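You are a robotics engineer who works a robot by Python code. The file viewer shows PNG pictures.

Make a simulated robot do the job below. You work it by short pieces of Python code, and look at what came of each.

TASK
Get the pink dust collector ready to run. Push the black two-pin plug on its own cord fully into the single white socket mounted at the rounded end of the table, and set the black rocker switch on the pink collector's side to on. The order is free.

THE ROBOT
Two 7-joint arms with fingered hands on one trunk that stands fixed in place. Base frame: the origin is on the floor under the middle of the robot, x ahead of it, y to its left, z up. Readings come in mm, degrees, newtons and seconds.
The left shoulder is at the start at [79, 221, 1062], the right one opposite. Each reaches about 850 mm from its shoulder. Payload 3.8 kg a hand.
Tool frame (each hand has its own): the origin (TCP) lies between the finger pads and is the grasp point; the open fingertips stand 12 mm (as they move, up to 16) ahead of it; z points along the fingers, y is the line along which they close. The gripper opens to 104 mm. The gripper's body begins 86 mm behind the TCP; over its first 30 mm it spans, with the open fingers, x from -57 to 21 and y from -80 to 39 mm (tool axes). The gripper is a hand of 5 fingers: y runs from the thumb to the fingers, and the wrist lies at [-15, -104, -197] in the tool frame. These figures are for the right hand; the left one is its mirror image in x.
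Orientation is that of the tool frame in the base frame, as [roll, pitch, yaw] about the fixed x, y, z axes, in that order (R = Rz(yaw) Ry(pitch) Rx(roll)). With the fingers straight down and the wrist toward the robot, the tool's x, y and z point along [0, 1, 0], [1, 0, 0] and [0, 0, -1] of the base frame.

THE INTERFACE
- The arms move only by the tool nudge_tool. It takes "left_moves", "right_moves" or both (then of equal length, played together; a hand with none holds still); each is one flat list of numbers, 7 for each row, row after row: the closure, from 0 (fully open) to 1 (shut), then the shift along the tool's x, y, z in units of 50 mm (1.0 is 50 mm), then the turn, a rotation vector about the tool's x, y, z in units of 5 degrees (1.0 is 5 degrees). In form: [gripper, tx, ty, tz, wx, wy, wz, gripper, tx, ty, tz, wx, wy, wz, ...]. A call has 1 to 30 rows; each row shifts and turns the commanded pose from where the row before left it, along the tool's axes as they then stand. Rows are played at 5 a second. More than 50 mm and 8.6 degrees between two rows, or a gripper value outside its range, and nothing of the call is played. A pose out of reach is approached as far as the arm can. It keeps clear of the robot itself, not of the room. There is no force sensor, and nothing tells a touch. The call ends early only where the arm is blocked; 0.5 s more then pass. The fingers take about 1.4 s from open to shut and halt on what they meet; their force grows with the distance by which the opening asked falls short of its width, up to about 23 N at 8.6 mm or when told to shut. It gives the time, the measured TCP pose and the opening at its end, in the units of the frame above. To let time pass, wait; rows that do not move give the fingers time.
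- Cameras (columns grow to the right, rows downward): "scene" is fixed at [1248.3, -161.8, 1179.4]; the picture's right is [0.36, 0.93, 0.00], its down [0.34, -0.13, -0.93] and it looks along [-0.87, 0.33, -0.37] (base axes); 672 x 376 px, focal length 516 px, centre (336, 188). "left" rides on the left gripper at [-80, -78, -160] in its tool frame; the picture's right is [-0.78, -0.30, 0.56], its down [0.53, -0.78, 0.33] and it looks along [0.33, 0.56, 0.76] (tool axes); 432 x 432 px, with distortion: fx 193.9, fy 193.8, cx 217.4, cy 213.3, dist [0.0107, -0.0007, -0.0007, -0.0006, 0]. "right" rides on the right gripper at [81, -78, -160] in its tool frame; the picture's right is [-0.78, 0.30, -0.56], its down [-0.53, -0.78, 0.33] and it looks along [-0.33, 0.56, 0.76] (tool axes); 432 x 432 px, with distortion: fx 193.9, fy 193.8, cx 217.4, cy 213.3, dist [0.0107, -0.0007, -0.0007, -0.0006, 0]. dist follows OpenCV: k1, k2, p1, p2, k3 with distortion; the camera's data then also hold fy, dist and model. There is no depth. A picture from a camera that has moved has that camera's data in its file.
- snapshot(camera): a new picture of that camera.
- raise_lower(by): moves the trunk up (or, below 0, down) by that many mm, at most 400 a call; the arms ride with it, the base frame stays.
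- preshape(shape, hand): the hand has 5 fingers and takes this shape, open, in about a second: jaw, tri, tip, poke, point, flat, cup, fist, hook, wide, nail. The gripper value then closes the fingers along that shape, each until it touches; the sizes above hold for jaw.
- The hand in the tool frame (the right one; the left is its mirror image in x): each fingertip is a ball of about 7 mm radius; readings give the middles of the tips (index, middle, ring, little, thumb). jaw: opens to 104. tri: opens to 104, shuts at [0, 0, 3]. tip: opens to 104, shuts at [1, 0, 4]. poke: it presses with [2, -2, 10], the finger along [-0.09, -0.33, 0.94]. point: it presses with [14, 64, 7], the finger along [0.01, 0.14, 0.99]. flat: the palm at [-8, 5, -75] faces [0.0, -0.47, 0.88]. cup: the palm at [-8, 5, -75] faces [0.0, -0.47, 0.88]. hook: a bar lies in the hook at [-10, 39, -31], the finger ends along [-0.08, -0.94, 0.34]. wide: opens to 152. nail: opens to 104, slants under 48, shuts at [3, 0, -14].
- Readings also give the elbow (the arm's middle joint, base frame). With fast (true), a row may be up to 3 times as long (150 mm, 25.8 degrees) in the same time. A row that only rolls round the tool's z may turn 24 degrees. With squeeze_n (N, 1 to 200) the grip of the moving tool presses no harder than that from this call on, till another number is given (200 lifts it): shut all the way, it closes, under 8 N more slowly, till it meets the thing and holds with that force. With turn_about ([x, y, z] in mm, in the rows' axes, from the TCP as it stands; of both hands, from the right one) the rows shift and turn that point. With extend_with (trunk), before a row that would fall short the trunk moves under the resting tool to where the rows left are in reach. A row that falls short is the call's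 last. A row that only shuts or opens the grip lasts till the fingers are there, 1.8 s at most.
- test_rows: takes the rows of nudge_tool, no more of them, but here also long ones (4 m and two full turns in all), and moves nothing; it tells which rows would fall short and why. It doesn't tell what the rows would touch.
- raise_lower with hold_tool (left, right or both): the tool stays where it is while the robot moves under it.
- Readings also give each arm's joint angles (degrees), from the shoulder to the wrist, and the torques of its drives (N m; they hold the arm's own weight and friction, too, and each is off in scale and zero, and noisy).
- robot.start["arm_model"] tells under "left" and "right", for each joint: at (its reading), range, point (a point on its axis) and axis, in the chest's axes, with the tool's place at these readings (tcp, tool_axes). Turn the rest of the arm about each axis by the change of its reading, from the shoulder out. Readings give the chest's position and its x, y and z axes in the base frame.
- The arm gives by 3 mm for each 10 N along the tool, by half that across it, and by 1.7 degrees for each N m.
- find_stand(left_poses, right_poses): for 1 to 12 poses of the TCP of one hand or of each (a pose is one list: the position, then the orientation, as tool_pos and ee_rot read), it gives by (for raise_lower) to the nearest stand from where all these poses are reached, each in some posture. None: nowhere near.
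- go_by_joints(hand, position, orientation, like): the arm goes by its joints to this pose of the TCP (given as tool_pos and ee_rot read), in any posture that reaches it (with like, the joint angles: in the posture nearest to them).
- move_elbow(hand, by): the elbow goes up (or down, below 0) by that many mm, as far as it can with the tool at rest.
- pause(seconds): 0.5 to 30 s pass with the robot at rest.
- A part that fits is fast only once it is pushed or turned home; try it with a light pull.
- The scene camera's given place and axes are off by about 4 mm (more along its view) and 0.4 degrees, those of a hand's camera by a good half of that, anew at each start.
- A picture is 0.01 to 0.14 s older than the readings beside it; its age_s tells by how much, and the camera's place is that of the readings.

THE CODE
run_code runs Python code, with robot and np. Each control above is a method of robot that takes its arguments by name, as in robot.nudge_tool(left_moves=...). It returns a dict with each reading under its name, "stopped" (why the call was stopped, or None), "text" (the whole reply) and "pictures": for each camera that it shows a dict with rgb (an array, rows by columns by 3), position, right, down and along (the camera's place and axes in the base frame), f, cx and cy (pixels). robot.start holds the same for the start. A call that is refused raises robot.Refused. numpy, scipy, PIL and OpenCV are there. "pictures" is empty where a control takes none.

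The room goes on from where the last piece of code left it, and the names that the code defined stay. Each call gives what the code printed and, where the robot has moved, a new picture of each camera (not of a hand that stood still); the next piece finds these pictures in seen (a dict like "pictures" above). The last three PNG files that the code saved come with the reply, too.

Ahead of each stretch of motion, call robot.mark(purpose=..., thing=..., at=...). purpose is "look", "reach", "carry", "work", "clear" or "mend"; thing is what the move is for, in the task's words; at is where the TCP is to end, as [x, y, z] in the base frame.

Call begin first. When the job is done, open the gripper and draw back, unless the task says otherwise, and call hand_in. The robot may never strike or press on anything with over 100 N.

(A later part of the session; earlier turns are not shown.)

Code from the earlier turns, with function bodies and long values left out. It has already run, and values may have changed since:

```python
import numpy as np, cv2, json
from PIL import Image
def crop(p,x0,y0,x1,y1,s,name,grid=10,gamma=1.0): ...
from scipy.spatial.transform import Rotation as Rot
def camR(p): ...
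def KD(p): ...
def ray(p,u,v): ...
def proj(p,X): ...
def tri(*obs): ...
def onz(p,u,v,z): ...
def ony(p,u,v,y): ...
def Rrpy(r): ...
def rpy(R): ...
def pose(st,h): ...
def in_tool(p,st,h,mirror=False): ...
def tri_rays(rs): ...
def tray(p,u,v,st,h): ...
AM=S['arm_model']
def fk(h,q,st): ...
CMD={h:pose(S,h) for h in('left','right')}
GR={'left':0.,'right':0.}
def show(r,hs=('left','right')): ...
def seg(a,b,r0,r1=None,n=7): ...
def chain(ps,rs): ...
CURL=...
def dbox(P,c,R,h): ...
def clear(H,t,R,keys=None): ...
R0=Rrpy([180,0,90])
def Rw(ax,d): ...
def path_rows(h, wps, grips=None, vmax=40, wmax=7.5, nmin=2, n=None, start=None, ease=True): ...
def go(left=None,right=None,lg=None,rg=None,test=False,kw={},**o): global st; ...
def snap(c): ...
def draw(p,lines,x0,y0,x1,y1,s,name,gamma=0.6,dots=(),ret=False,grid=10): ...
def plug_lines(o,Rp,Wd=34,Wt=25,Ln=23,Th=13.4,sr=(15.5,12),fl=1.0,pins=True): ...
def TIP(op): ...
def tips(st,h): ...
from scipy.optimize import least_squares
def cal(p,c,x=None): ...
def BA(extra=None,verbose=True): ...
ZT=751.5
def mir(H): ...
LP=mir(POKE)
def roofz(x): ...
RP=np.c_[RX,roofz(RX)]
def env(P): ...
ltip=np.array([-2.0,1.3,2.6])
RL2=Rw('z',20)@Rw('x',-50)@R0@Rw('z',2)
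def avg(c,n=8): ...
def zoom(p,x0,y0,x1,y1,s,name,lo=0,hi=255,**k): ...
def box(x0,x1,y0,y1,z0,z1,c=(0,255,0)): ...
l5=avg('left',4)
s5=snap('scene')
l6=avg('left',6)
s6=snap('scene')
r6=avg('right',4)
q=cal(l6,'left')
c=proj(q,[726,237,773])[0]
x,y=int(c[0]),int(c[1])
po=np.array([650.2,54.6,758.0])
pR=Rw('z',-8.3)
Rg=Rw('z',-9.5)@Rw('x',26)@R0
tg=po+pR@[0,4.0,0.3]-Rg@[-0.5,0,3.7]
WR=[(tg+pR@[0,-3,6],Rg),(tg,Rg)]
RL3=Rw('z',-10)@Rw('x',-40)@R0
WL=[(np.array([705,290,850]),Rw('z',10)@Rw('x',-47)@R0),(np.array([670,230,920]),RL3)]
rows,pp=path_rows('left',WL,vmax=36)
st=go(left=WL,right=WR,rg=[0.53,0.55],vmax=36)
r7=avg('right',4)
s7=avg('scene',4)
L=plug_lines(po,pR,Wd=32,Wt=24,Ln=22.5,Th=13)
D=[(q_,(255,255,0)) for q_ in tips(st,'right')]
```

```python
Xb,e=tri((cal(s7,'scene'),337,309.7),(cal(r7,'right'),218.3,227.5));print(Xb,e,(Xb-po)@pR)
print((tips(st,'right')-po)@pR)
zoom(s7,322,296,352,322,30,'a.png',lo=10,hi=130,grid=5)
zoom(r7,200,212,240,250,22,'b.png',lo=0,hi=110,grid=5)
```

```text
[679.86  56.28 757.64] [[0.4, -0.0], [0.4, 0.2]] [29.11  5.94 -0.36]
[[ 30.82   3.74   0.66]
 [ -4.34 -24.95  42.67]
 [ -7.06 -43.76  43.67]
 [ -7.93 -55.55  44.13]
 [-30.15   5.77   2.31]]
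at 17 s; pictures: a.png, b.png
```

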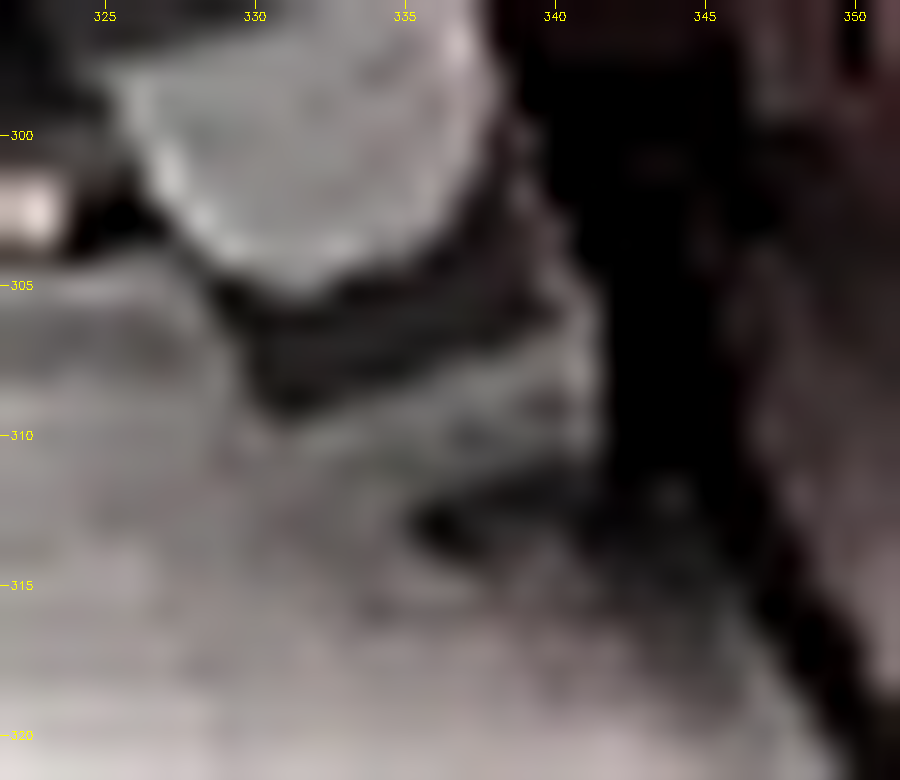

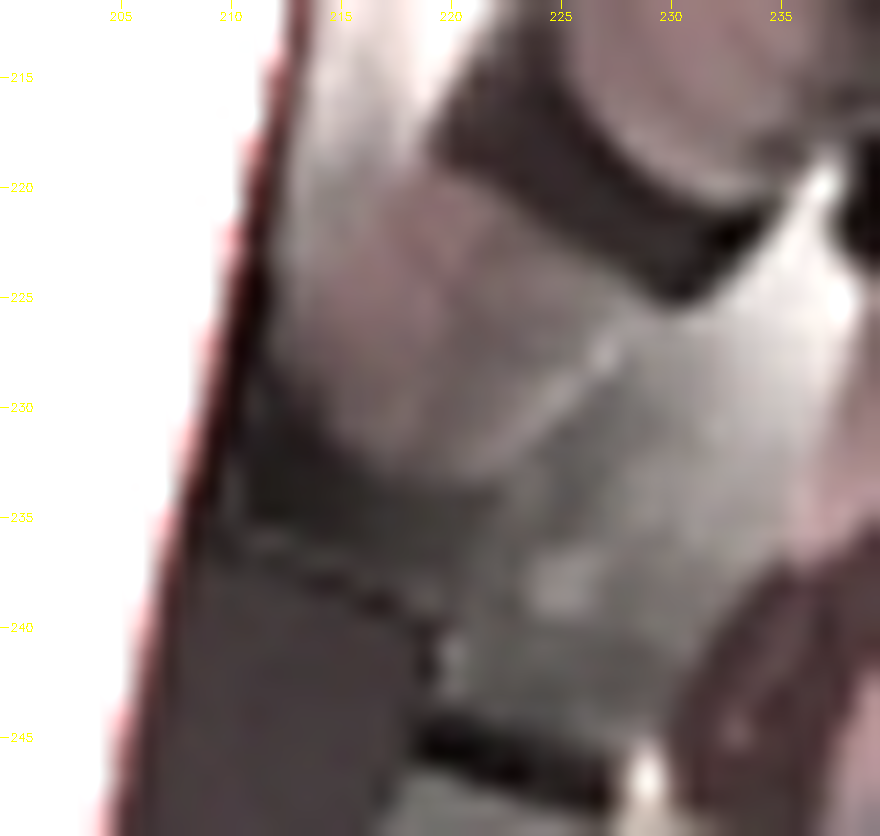

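```python
robot.mark(purpose='reach',thing='black two-pin plug',at=tg.tolist())
st=robot.nudge_tool(right_moves=[1,0,0,0,0,0,0],squeeze_n=15);GR['right']=1.
show(st,['right'])
snap('right');r8=avg('right',4);s8=avg('scene',4);st8=st
D=[(q_,(255,255,0)) for q_ in tips(st,'right')];print((tips(st,'right')-po)@pR)
for p_ in(r8,s8): p_['rgb']=p_['rgb'].astype(np.uint8)
draw(cal(s8,'scene'),L,300,270,365,330,14,'b.png',gamma=0.5,dots=D)
draw(cal(r8,'right'),L,180,205,250,295,11,'c.png',gamma=0.5,dots=D)
```

```text
t 18.8 stopped None
right [651.9  58.1 762.3] [-180.0, -26.1, 80.4] open 32.9 err [1.32 0.7  0.46] [ 0.1  -0.02 -0.1 ]
   tips [[0.3, 22.1, 2.9], [-8.5, -4.0, -48.8], [-25.0, -6.8, -56.6], [-35.7, -8.5, -63.1], [-0.2, -22.1, 2.9]] 
   q [69.1, 16.1, -63.8, 80.9, 28.2, -61.2, 78.2] tau [10.3, -0.71, 4.91, 5.84, -0.24, 0.28, 0.01] elbow [323.3, -277.9, 907.2]
chest [40.7, -1.0, 1071.9]
5.849968546984202
0.602772112780057
[[ 23.31   4.75   1.83]
 [ -3.48 -25.3   44.38]
 [ -6.7  -43.48  44.13]
 [ -8.68 -55.9   45.26]
 [-20.89   5.31   1.61]]
at 19 s; pictures: scene, right, b.png, c.png
```

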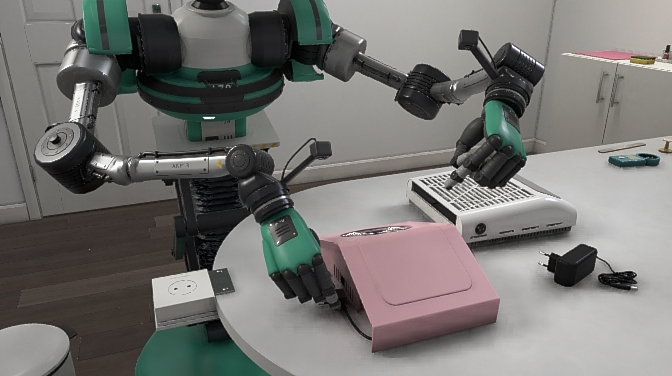

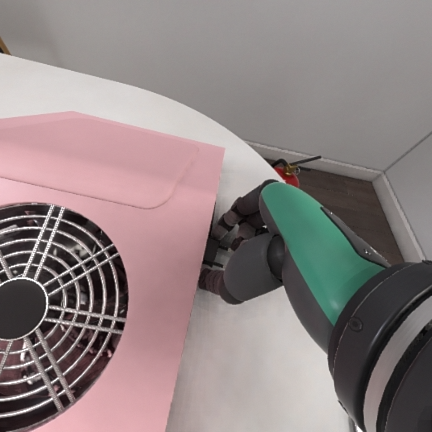

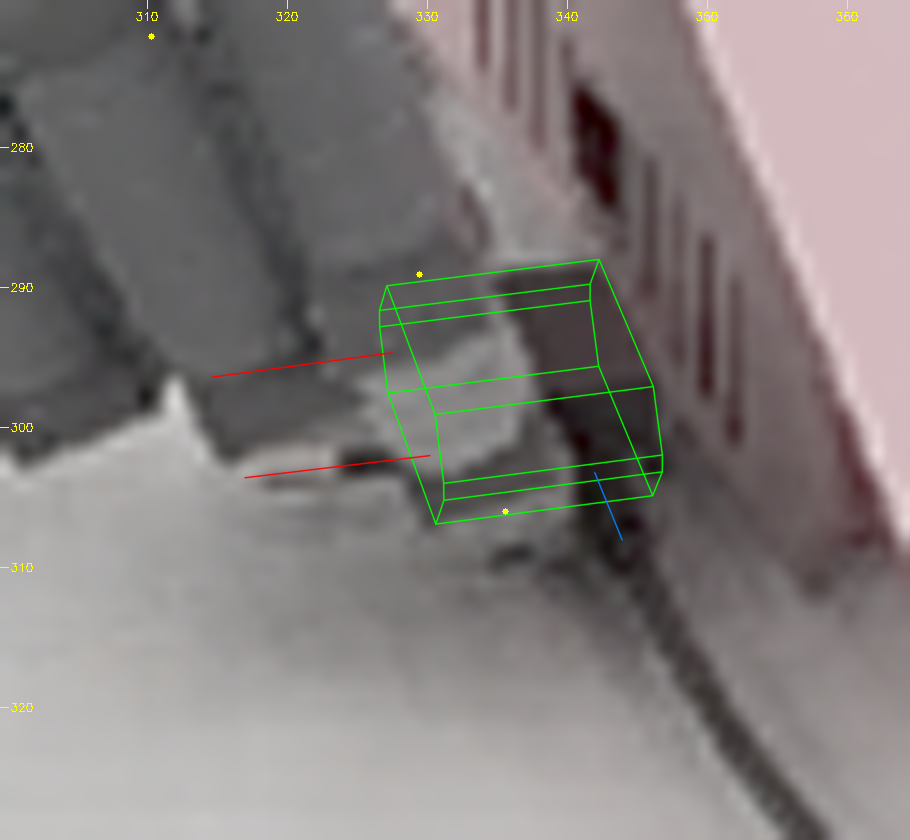

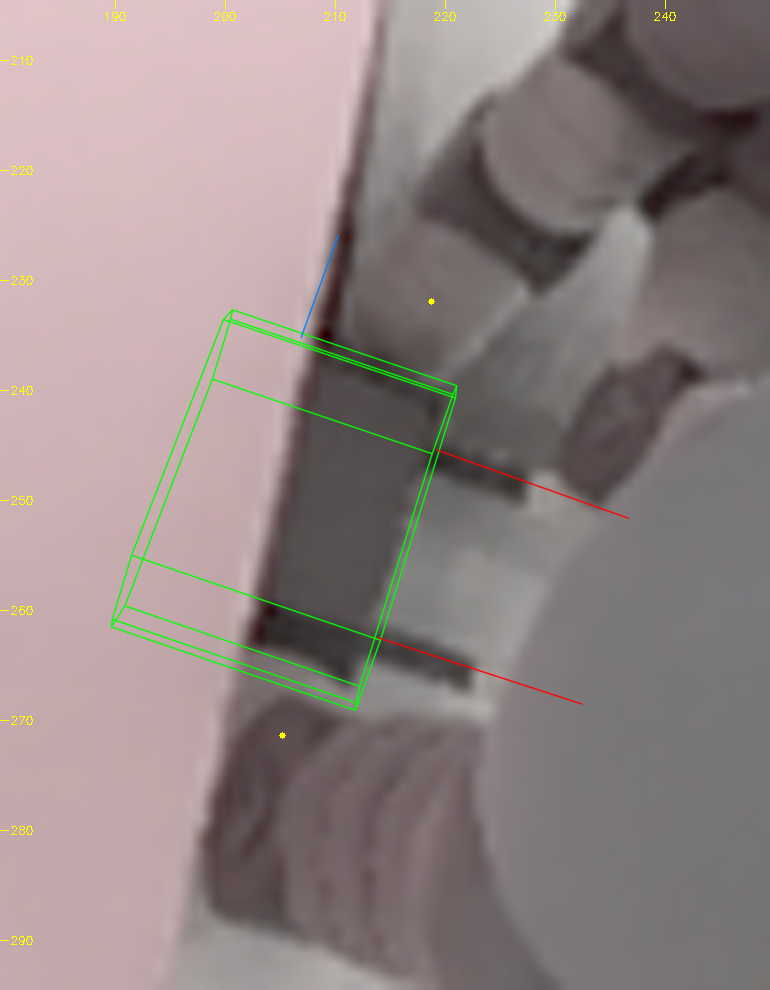

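```python
ph=np.array([600,-40,835.]);pRh=Rw('z',20)@Rw('x',60)
# plug in the right tool frame
Rrel=Rg.T@pR;trel=Rg.T@(po-tg)
RH=pRh@Rrel.T;tH=ph-RH@trel
PL=np.array([[1,0,0],[0,0,-1],[0,1,0.]])
RLh=pRh@PL;tLh=ph-RLh@np.array([2,0,16.5])
print(tH,rpy(RH),tLh,rpy(RLh))
robot.mark(purpose='reach',thing='black two-pin plug (to take it over in the left hand)',at=(tLh-RLh@[0,0,45]).tolist())
st=robot.preshape(shape='tri',hand='left');GR['left']=0.;show(st,['left'])
WR=[(tg+pR@[0,-14,10],Rg),(np.array([632,8,797]),Rw('z',0)@Rw('x',44)@R0),(tH,RH)]
WL=[(np.array([628,110,925]),Rot.from_matrix(np.array([CMD['left'][1],RLh])).mean([0.45,0.55]).as_matrix()),(tLh-RLh@[0,0,50],RLh)]
go(left=WL,right=WR,lg=[0.4,0.68],test=True,vmax=25,wmax=6)
RI=R0;tI=np.array([539.6,-138.5,755.3])-RI@np.array([2,0,16.5])
print(robot.find_stand(left_poses=[list(tLh)+list(rpy(RLh)),list(tI)+list(rpy(RI))],right_poses=[list(tH)+list(rpy(RH))])['text'])
r=go(left=WL+[(tLh,RLh),(tI+[0,0,50],RI),(tI,RI)],test=True,vmax=48,wmax=8)
```

```text
[600.63 -41.81 839.37] [-165.44  -85.86   94.88] [595.3  -32.93 849.29] [150.   0.  20.]
t 19.7 stopped None
left [672.  232.6 916.2] [180.0, 40.2, 80.2] open 95.8 err [ 2.   2.6 -3.8] [-0.2   0.03  0.2 ]
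   tips [[-8.5, 54.1, 3.9], [9.1, 53.9, 4.1], [24.7, -7.1, -54.4], [37.1, -7.9, -60.8], [-0.7, -57.2, 2.0]] 
   q [70.7, 43.6, -32.5, 71.3, 88.9, -69.7, 13.3] tau [15.28, 2.41, 5.58, 3.38, 0.62, 0.58, -0.16] elbow [278.1, 412.5, 963.2]
chest [40.5, -1.0, 1071.9]
14 every row is in reach
left fingertips at the last pose, as now bent (base frame): [[596.0, -58.0, 916.0], [612.0, -53.0, 916.0], [599.0, 31.0, 937.0], [609.0, 39.0, 941.0], [569.0, 36.0, 862.0]]
right fingertips at the last pose, as now bent (base frame): [[620.0, -31.0, 840.0], [615.0, -93.0, 835.0], [614.0, -101.0, 820.0], [616.0, -108.0, 809.0], [578.0, -47.0, 841.0]]
by: -100.0
22 left hand would fall short: row 10, 11, 12, 13, 14, 15, 16, 17, 18, 19, 20, 21, 22 (row 10: the arm would meet the other arm; short by 43.0 mm and 2.0 degrees; the last pose is in reach with the trunk moved by -100.0 mm; with extend_with the robot looks for a place from which the rows are in reach)
left fingertips at the last pose, as now bent (base frame): [[595.0, -148.0, 768.0], [595.0, -131.0, 768.0], [532.0, -115.0, 827.0], [531.0, -103.0, 833.0], [481.0, -141.0, 770.0]]
at 20 s; pictures: scene, left
```

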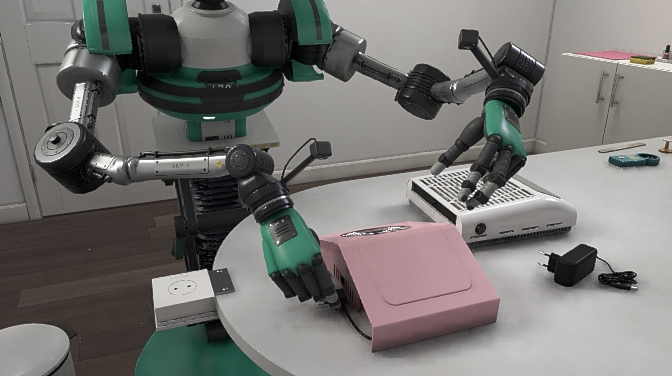

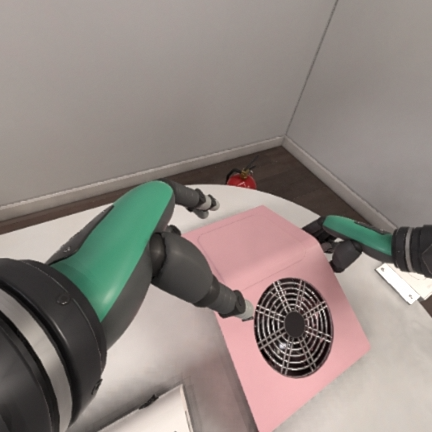

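```python
def fs(h,t,R): return robot.find_stand(**{h+'_poses':[[float(x) for x in list(t)+list(rpy(R))]]})['text']
print('Lh',fs('left',tLh,RLh),'LI',fs('left',tI,RI),'RH',fs('right',tH,RH))
for yw in(0,-15,-30,-60,-90): print(yw,fs('left',tI,Rw('z',yw)@RI))
a,_=path_rows('left',WL,[0.4,0.68],n=14);b,_=path_rows('right',WR,n=14)
a+=[0.68,0,0,.5,0,0,0]*2;b+=[1,0,0,0,0,0,0]*2
print(robot.test_rows(left_moves=a,right_moves=b)['text'])
def ik(h,t,R,q0,st,w=0.002):
    lo,hi=np.array(AM[h]['range']).T
    def f(q):
        a,B,_=fk(h,q,st);return np.r_[a-t,np.degrees(Rot.from_matrix(B@R.T).as_rotvec())*3,w*(q-q0)]
    s=least_squares(f,np.clip(q0,lo+.01,hi-.01),bounds=(lo,hi));return s.x,np.abs(s.fun[:6]).max(),fk(h,s.x,st)[2]
q0=np.array(st['left_joint angles'])
for n,(t,R) in {'Lh':(tLh,RLh),'LI':(tI,RI),'LI+40':(tI+[0,0,40],RI)}.items():
    q,e,p=ik('left',t,R,q0,st);print(n,q,round(e,2),p[3],p[5])
q,e,p=ik('right',tH,RH,np.array(st['right_joint angles']),st);print(q,e,p[3],p[5])
```

```text
Lh by: -100.0 LI by: -100.0 RH by: -100.0
0 by: -100.0
-15 by: -100.0
-30 by: -100.0
-60 by: -100.0
-90 by: -100.0
every row is in reach
left fingertips at the last pose, as now bent (base frame): [[605.0, -84.0, 876.0], [622.0, -78.0, 875.0], [607.0, 8.0, 893.0], [617.0, 15.0, 898.0], [578.0, 15.0, 818.0]]
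right fingertips at the last pose, as now bent (base frame): [[619.0, -31.0, 840.0], [614.0, -93.0, 835.0], [614.0, -101.0, 820.0], [616.0, -108.0, 809.0], [578.0, -46.0, 841.0]]
Lh [ 58.67  26.77 -42.25  90.15  85.71 -50.76 -39.01] 0.0 [284.19 333.84 886.05] [544.78 149.88 967.94]
LI [ 74.1   -1.23 -74.05  82.77  21.82 -90.57  73.01] 0.0 [335.69 185.32 924.3 ] [ 435.18 -125.4   969.07]
LI+40 [ 78.61  -1.29 -72.81  84.59  25.97 -94.12  72.83] 0.0 [345.99 185.17 945.48] [ 435.18 -125.4  1009.07]
[ 41.69   9.36  -4.95  71.31  93.79 -71.58   8.62] 0.0001705243799255997 [ 239.1  -267.16  820.67] [ 567.79 -263.01  839.98]
at 20 s; pictures: scene, left
```

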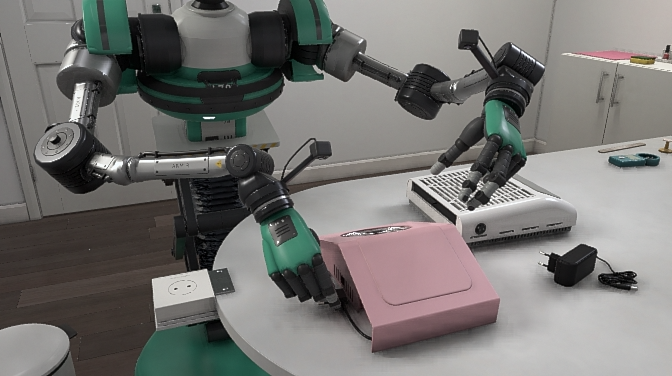

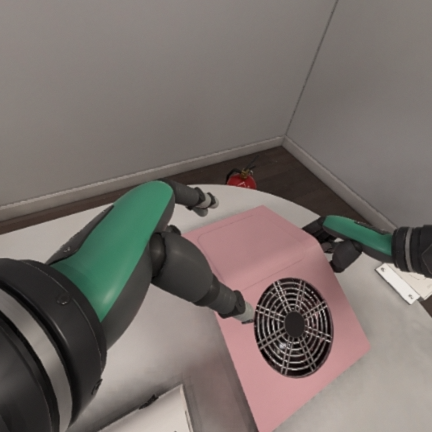

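```python
def rows_of(h,ps,g,start=None):
    tp,Rp=start or CMD[h];o=[]
    for t,R in ps:
        o+=[g]+list(Rp.T@(t-tp)/50)+list(np.degrees(Rot.from_matrix(Rp.T@R).as_rotvec())/5);tp,Rp=t,R
    return [float(x) for x in o]
RV=Rw('z',20)@Rw('x',75)@R0;tV=np.array([650,-215,830.])
a=rows_of('left',[WL[0],WL[0],WL[1],(tLh,RLh),(tLh,RLh),(tI+[0,0,45],RI),(tI,RI)],0.7)
b=rows_of('right',WR+[(tH,RH),(tV,RV),(tV,RV),(tV,RV)],1.)
print(robot.test_rows(left_moves=a,right_moves=b)['text'])
```

```text
every row is in reach
left fingertips at the last pose, as now bent (base frame): [[597.0, -149.0, 769.0], [597.0, -131.0, 768.0], [533.0, -115.0, 827.0], [532.0, -103.0, 833.0], [480.0, -140.0, 770.0]]
right fingertips at the last pose, as now bent (base frame): [[669.0, -204.0, 830.0], [665.0, -266.0, 836.0], [666.0, -277.0, 822.0], [669.0, -285.0, 813.0], [628.0, -220.0, 831.0]]
at 20 s; pictures: scene
```

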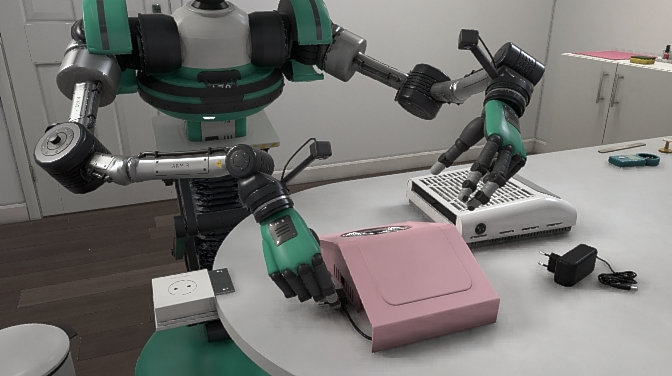

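```python
robot.mark(purpose='carry',thing='black two-pin plug',at=[632,8,797])
st=go(left=WL[:1],right=WR[:2],lg=[0.4],vmax=20,wmax=5.5)
snap('right');r9=avg('right',3);s9=avg('scene',3);l9=avg('left',3);st9=st
def u8(p): q=dict(p);q['rgb']=np.clip(p['rgb'],0,255).astype(np.uint8);return q
def plugL(o,R): return plug_lines(o,R,Wd=32,Wt=24,Ln=22.5,Th=13)
def view(p,c,o,R,half,name,D=(),gamma=0.5,extra=[]):
    q=u8(cal(p,c));cc=proj(q,o)[0];x,y=int(cc[0]),int(cc[1]);H,W=q['rgb'].shape[:2]
    x0,y0,x1,y1=max(0,x-half),max(0,y-half),min(W,x+half),min(H,y+half)
    draw(q,(plugL(o,R) if R is not None else [])+extra,x0,y0,x1,y1,int(450/half),name,gamma=gamma,dots=D,grid=5 if half<32 else 10)
t,R=pose(st,'right');o=t+R@trel;Rp=R@Rrel
view(r9,'right',o,Rp,40,'a.png');view(s9,'scene',o+[30,0,-10],None,70,'b.png',extra=plugL(o,Rp));view(l9,'left',o,Rp,40,'c.png')
```

```text
t 22.1 stopped None
left [628.7 110.7 924.4] [156.6, 21.2, 42.0] open 60.9 err [ 0.7  0.7 -0.6] [-0.12  0.13  0.2 ]
   tips [[-9.4, 37.1, 3.7], [9.2, 37.0, 4.0], [24.1, -7.3, -55.8], [35.9, -8.0, -62.0], [0.8, -38.2, 3.2]] 
   q [63.1, 39.0, -31.4, 89.2, 89.4, -61.7, -10.9] tau [14.13, 1.16, 5.85, 3.29, 0.56, 0.77, -0.04] elbow [274.5, 389.4, 926.3]
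right [634.1   8.4 798.5] [-180.0, -44.1, 89.9] open 0.0 err [2.1 0.4 1.5] [ 0.1 -0.  -0.1]
   tips [[1.8, 4.2, 4.2], [-9.7, -3.8, -51.7], [-25.0, -7.0, -58.6], [-35.7, -8.0, -64.2], [-1.4, -4.9, 2.0]] 
   q [62.4, 32.8, -56.1, 91.7, 51.8, -42.9, 63.3] tau [10.01, 1.51, 5.37, 7.07, 0.07, 0.6, 0.08] elbow [284.1, -358.6, 901.1]
chest [40.8, -1.1, 1071.4]
6.5599632002463135
0.5374705896032627
5.5726123336424385
at 22 s; pictures: scene, right, left, a.png, b.png, c.png
```

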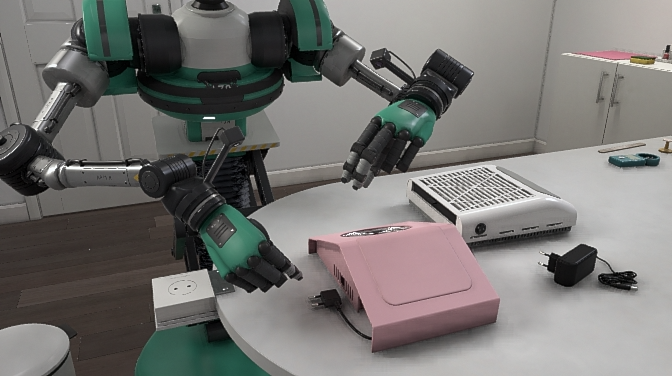

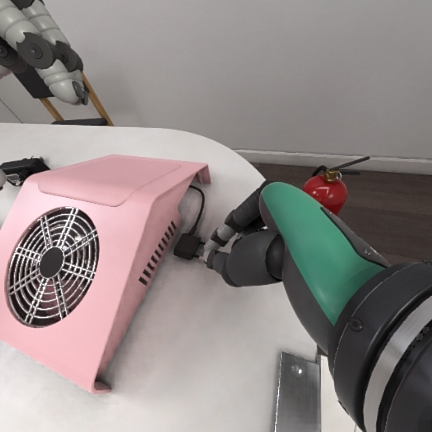

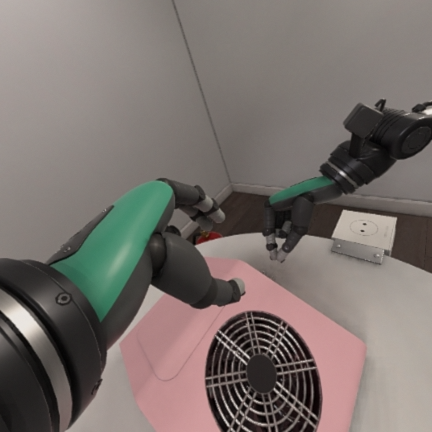

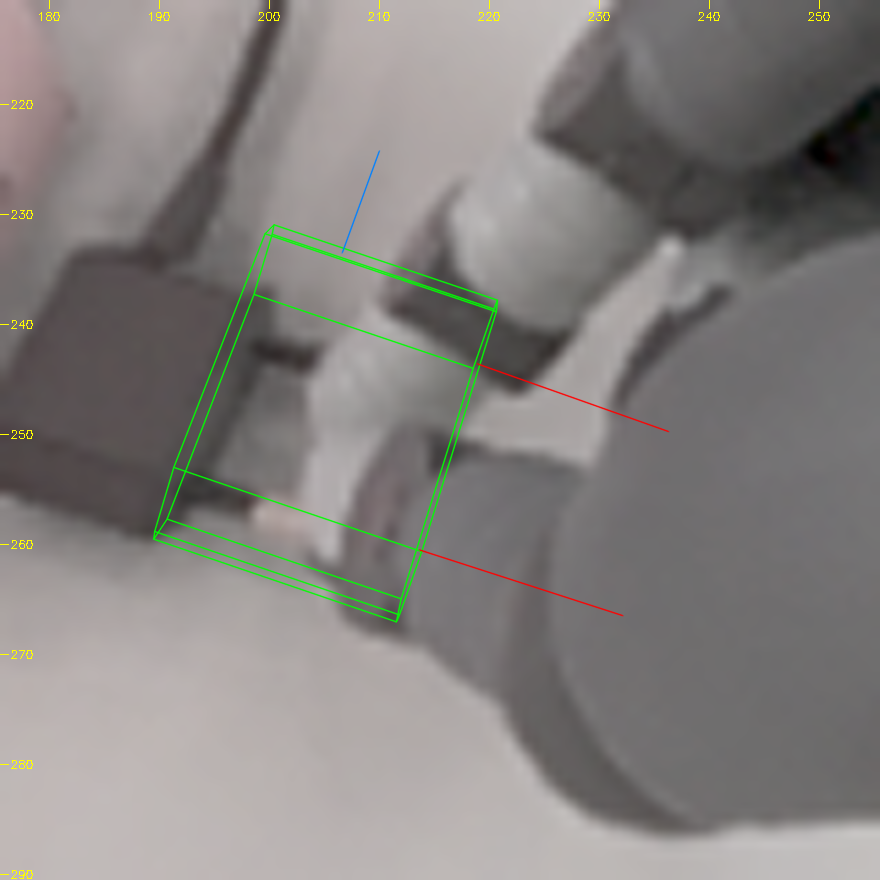

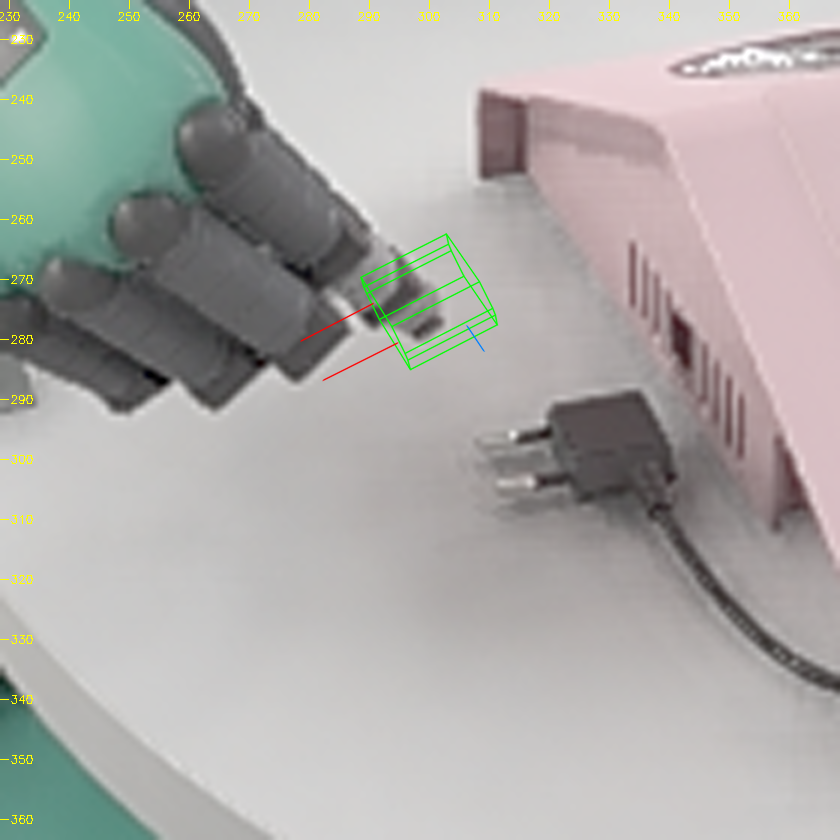

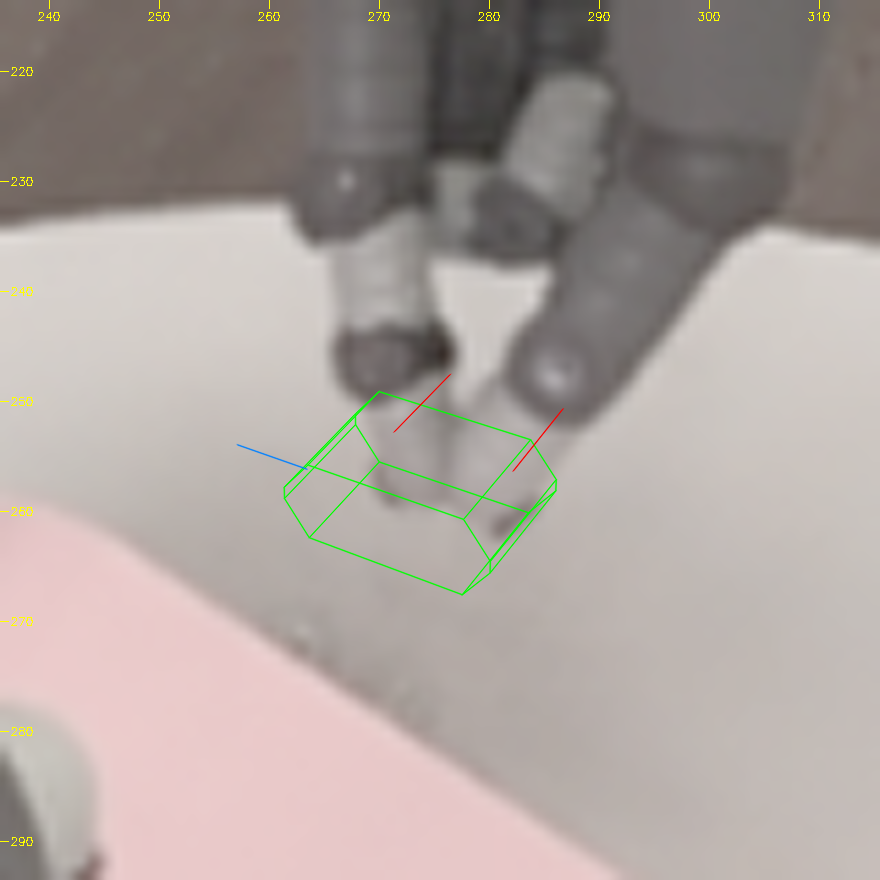

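```python
po2=np.array([647.5,46.0,757.8]);pR2=Rw('z',-9)
view(r9,'right',po2,pR2,22,'a.png');view(s9,'scene',po2,pR2,22,'b.png')
d=np.abs(s9['rgb']-s8['rgb']).sum(2)
Image.fromarray(cv2.resize(np.clip(d*3,0,255).astype(np.uint8)[200:376,290:520],None,fx=4,fy=4)).save('c.png')
print(tri((cal(s9,'scene'),320.3,295.7),(cal(r9,'right'),193,255)),tri((cal(s9,'scene'),323.5,303),(cal(r9,'right'),198.3,242)))
```

```text
(array([639.62,  44.89, 757.91]), [[-0.3, 0.2], [-0.4, -0.2]]) (array([657.97,  44.01, 757.81]), [[0.2, -0.1], [0.2, 0.1]])
at 22 s; pictures: a.png, b.png, c.png
```

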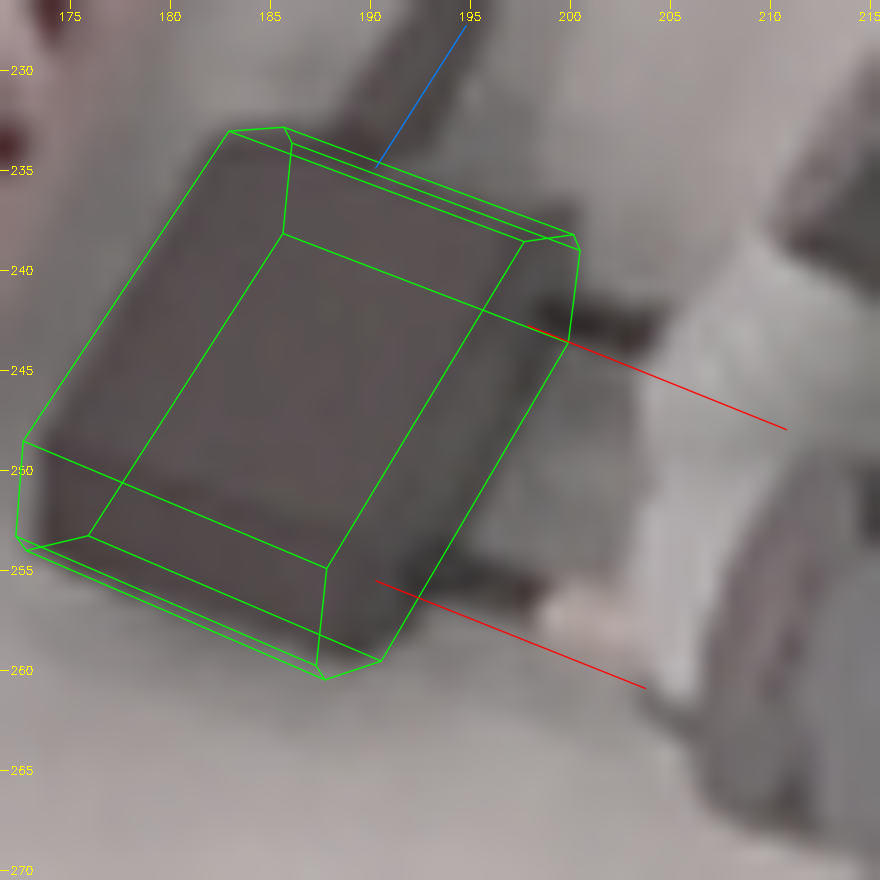

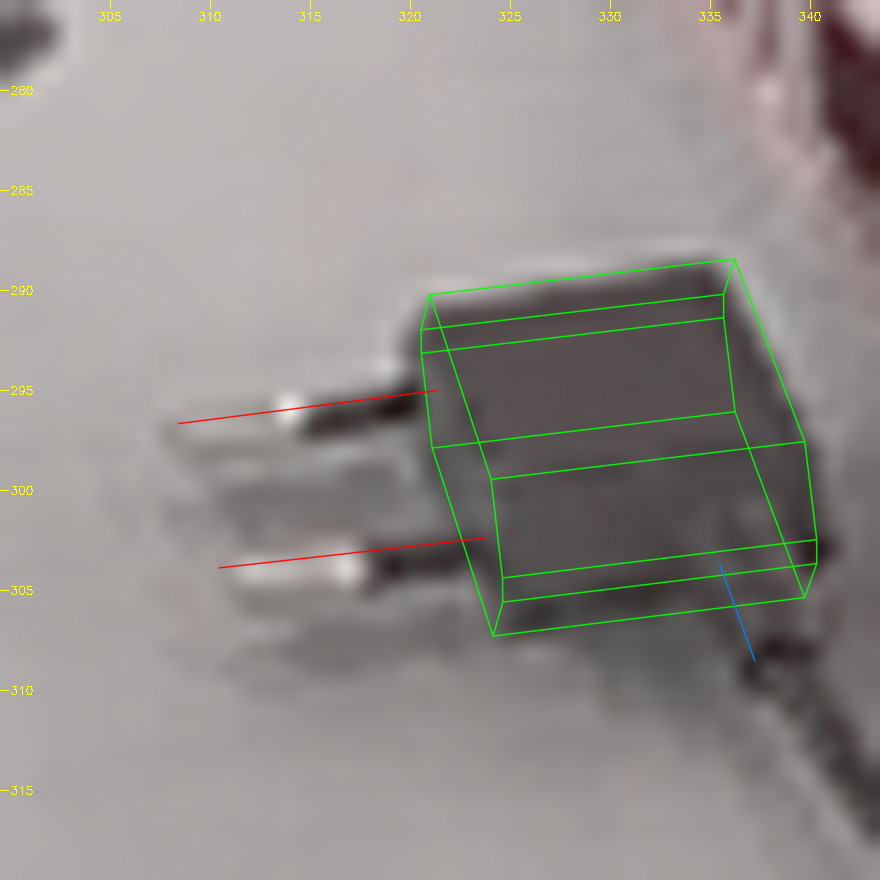

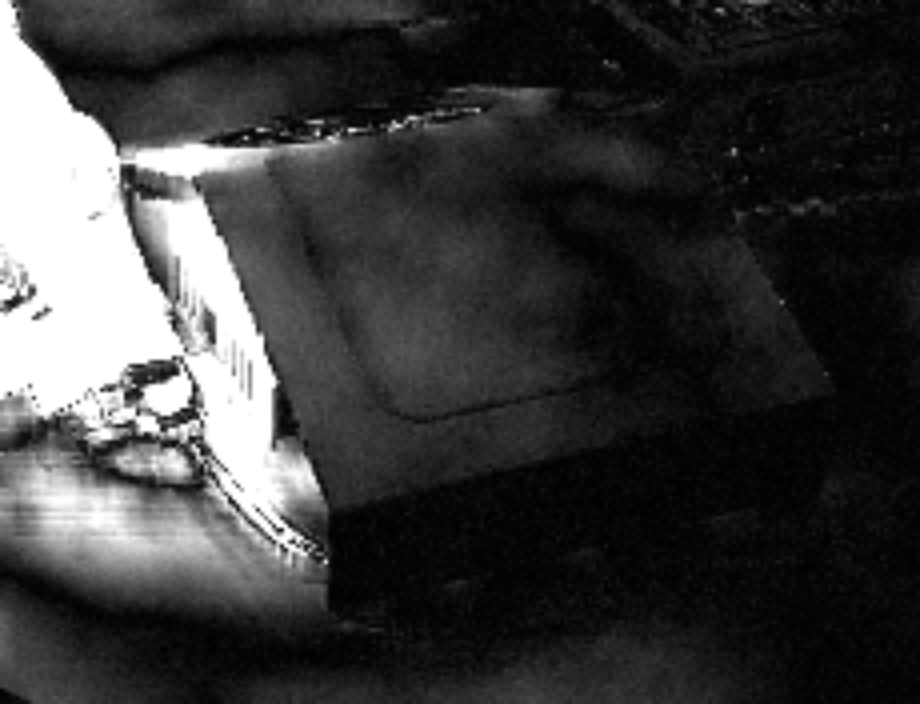

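```python
po=np.array([648.6,45.4,757.7]);pR=Rw('z',-7.5)
def plugL(o,R): return plug_lines(o,R,Wd=33.5,Wt=22,Ln=22,Th=13,fl=0.3)
def env(P):
    d={}
    d['table']=P[:,2]-ZT
    dxz=np.min(np.linalg.norm(P[:,None,[0,2]]-(RP-[0,1.5])[None],axis=2),axis=1)-1.5
    sh=np.interp(P[:,0],[503,775],[0.5,6.5])
    d['roof']=np.hypot(np.maximum(dxz,0),np.maximum(np.maximum(72-sh-P[:,1],P[:,1]-254),0))
    d['wall']=np.hypot(np.maximum(np.maximum(88-sh-P[:,1],P[:,1]-234.5),0),np.maximum(P[:,2]-roofz(P[:,0]),0))
    return d
for lean in (8,12,15,18,22):
    R=Rw('z',-7.5)@Rw('x',lean)@R0
    t=po+pR@[0,5,0]-R@[2,0,-14]
    H=TIP(60);H['thumb']=chain([(12,-28,-97),(7,-45,-53),(2,-42,-22),(2,-28,-14)],[16,13,10,7])
    print(lean,clear(H,t,R,['roof','wall']),clear({'c':CURL},t,R,['table']))
robot.mark(purpose='mend',thing='black two-pin plug',at=[649,45,770])
st=robot.preshape(shape='nail',hand='right');GR['right']=0.;show(st,['right'])
```

```text
8 {'roof': (0.5, 'thumb'), 'wall': (16.5, 'thumb')} {'table': (13.4, 'c')}
12 {'roof': (5.1, 'thumb'), 'wall': (19.2, 'thumb')} {'table': (12.3, 'c')}
15 {'roof': (8.2, 'thumb'), 'wall': (21.3, 'thumb')} {'table': (11.5, 'c')}
18 {'roof': (11.4, 'thumb'), 'wall': (21.8, 'thumb')} {'table': (10.6, 'c')}
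22 {'roof': (15.3, 'thumb'), 'wall': (22.3, 'thumb')} {'table': (9.4, 'c')}
t 23.0 stopped None
right [634.1   8.3 798.3] [-180.0, -44.1, 89.9] open 94.5 err [2.1 0.3 1.3] [ 0.1 -0.  -0.1]
   tips [[0.6, 57.6, 2.7], [-8.4, -4.5, -46.3], [-24.8, -6.8, -57.1], [-36.1, -9.0, -62.1], [-0.2, -57.7, 1.3]] 
   q [62.4, 32.8, -56.1, 91.7, 51.8, -43.0, 63.3] tau [10.55, 0.56, 5.52, 6.94, 0.11, 0.64, 0.05] elbow [283.6, -356.7, 903.7]
chest [40.9, -1.1, 1071.4]
at 23 s; pictures: scene, right
```

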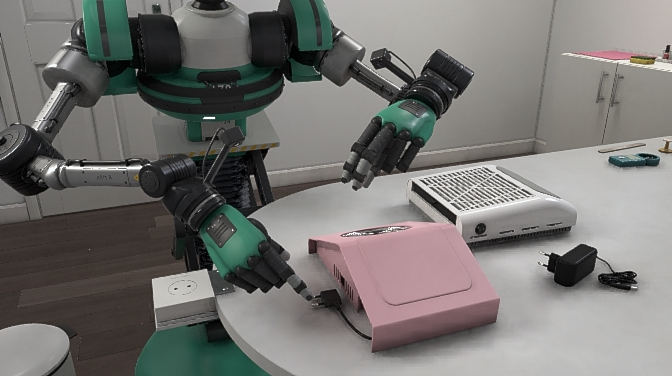

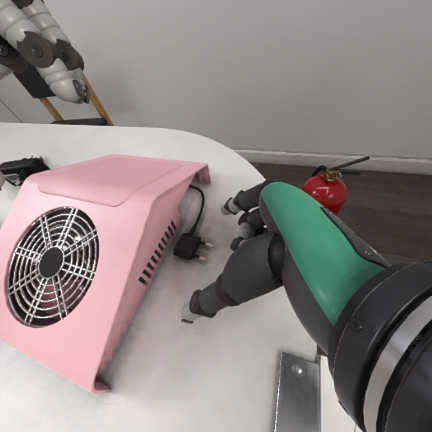

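```python
Rg=Rw('z',-7.5)@Rw('x',15)@R0
tpre=po+pR@[0,1,15]
robot.mark(purpose='mend',thing='black two-pin plug',at=tpre.tolist())
st=go(right=[(tpre,Rg)],rg=[0.57],wmax=6)
snap('right');r10=avg('right',3);s10=avg('scene',3);st10=st
D=[(q_,(255,255,0)) for q_ in tips(st,'right')];print((tips(st,'right')-po)@pR)
view(r10,'right',po,pR,45,'a.png',D);view(s10,'scene',po,pR,40,'b.png',D)
```

```text
t 24.9 stopped None
right [650.   45.  774.3] [-179.8, -15.2, 82.3] open 46.3 err [ 1.27 -1.39  1.6 ] [ 0.22  0.16 -0.15]
   tips [[1.5, 29.6, -13.3], [-9.1, -3.8, -47.7], [-25.0, -7.0, -55.4], [-37.0, -7.8, -61.7], [1.5, -30.2, -13.3]] 
   q [74.6, 14.1, -66.5, 79.1, 30.2, -70.5, 72.4] tau [11.0, -0.8, 5.08, 6.52, -0.3, 0.38, 0.1] elbow [337.8, -265.7, 929.0]
chest [40.9, -1.1, 1071.4]
9.071816378414278
0.5370294556375974
[[ 31.08  -2.33  29.73]
 [ -2.27 -21.49  60.26]
 [ -5.5  -38.85  63.53]
 [ -6.33 -52.08  66.47]
 [-28.72  -2.18  29.93]]
at 25 s; pictures: scene, right, a.png, b.png
```

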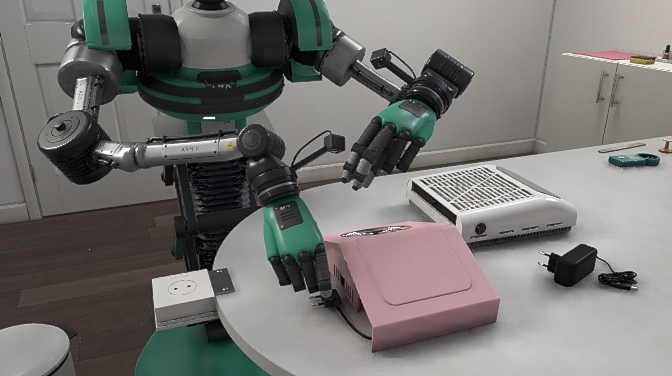

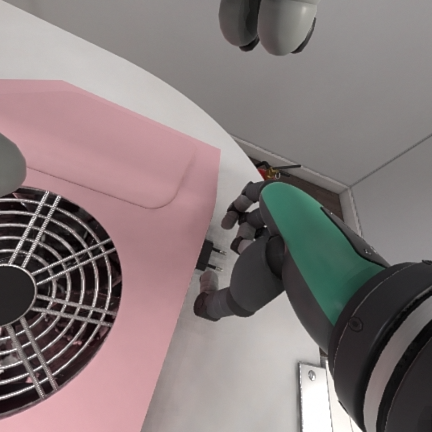

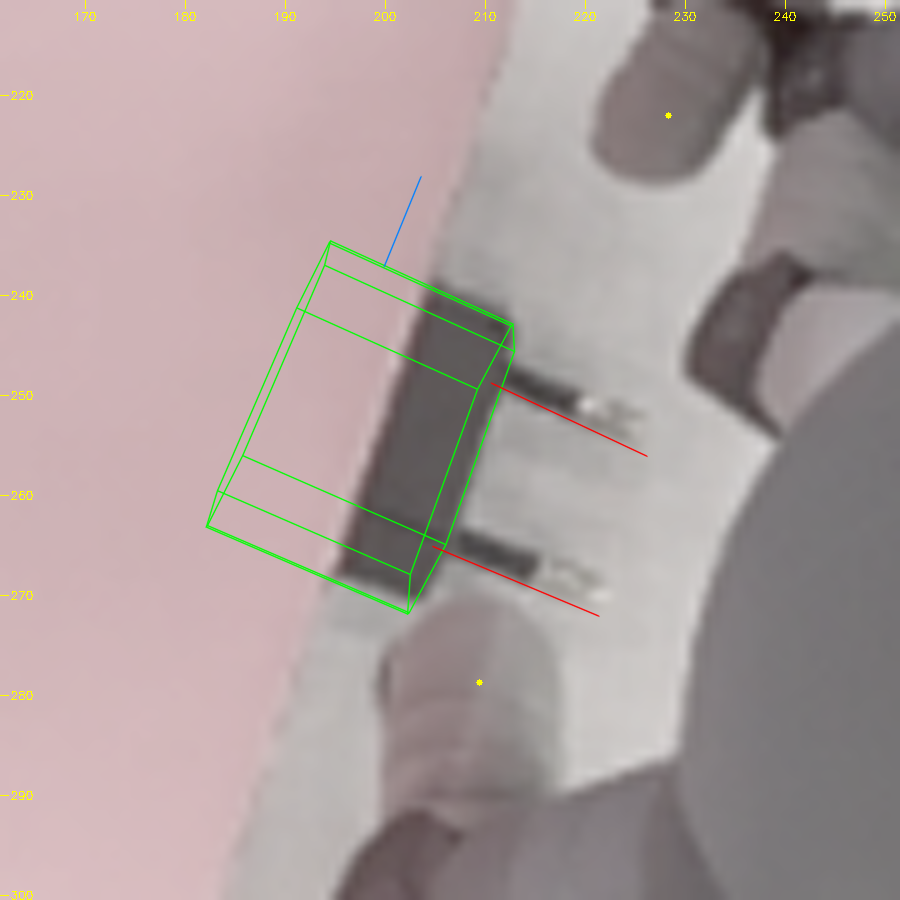

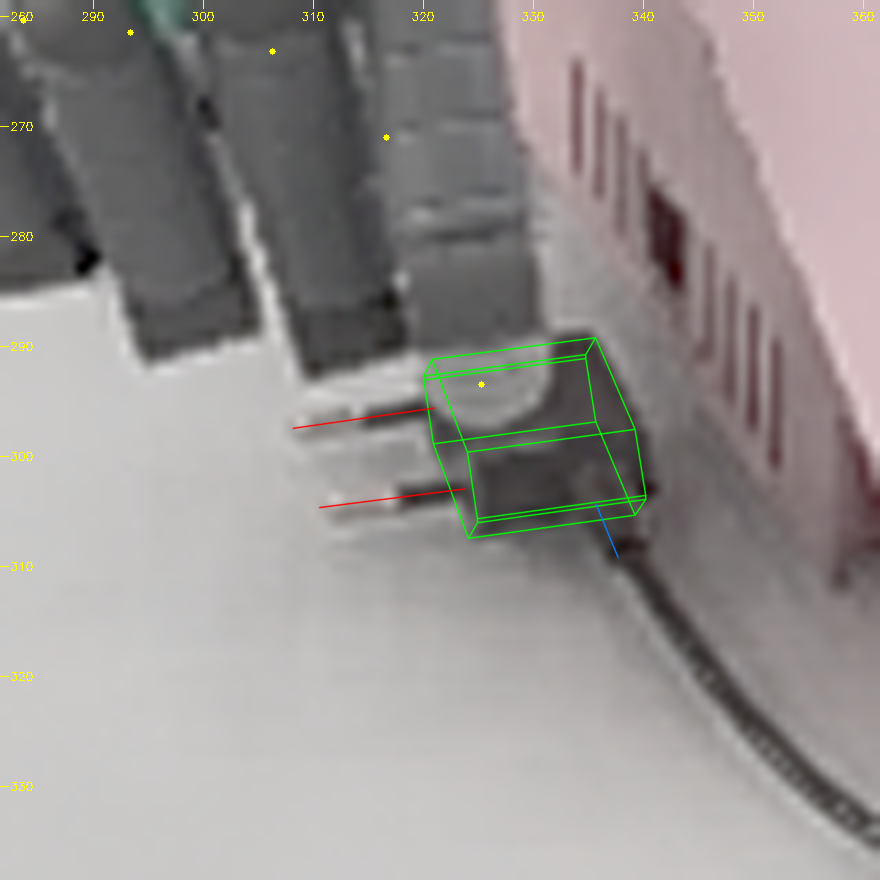

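```python
t,R=pose(st,'right');print('camR',t+R@[81,-78,-160],'Ltips',tips(st,'left'))
tg=po+pR@[0,4.8,-3.0]-Rg@[1.5,0,-13.3]
tl,Rl=CMD['left'];WLb=[(tl+[15,50,20],Rl)]
robot.mark(purpose='mend',thing='black two-pin plug',at=tg.tolist())
st=go(left=WLb,right=[(tg+[0,0,10],Rg),(tg,Rg)],n=7)
snap('right');r11=avg('right',3);s11=avg('scene',3);st11=st
D=[(q_,(255,255,0)) for q_ in tips(st,'right')];print((tips(st,'right')-po)@pR)
view(r11,'right',po,pR,45,'a.png',D);view(s11,'scene',po,pR,30,'b.png',D)
```

```text
camR [578.1  91.2 950.2] Ltips [[650.53  81.35 937.94]
 [662.58  92.04 931.06]
 [639.95 160.14 959.02]
 [646.72 170.18 961.41]
 [601.17 132.04 907.07]]
t 26.7 stopped None
left [642.1 159.9 944.1] [156.6, 21.3, 41.9] open 62.8 err [-0.9 -0.1 -0.9] [-0.19  0.21  0.1 ]
   tips [[-8.5, 38.0, 4.1], [9.0, 37.9, 4.7], [25.8, -7.9, -54.9], [35.9, -8.0, -62.0], [0.2, -38.7, 3.3]] 
   q [66.5, 41.1, -29.2, 82.2, 94.9, -66.5, -17.0] tau [14.51, 2.87, 5.73, 3.54, 0.64, 0.65, -0.06] elbow [277.1, 399.7, 944.2]
right [649.3  52.6 745. ] [-179.8, -15.3, 82.2] open 45.0 err [-0.19  0.46  3.54] [ 0.32  0.15 -0.25]
   tips [[0.8, 29.7, -15.2], [-9.0, -4.2, -47.2], [-25.2, -6.0, -55.7], [-35.9, -8.6, -61.5], [2.0, -30.2, -14.3]] 
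   q [73.1, 12.9, -68.9, 76.0, 28.6, -66.8, 74.0] tau [10.25, -0.75, 4.72, 5.64, -0.15, 0.12, -0.02] elbow [334.2, -259.6, 921.9]
chest [40.4, -1.0, 1071.5]
1.646537211559598
0.5386874311344938
[[ 29.49   3.86   2.07]
 [ -4.39 -13.89  30.47]
 [ -6.26 -31.75  34.4 ]
 [ -8.9  -43.59  37.18]
 [-30.41   5.52   1.72]]
at 27 s; pictures: scene, right, left, a.png, b.png
```

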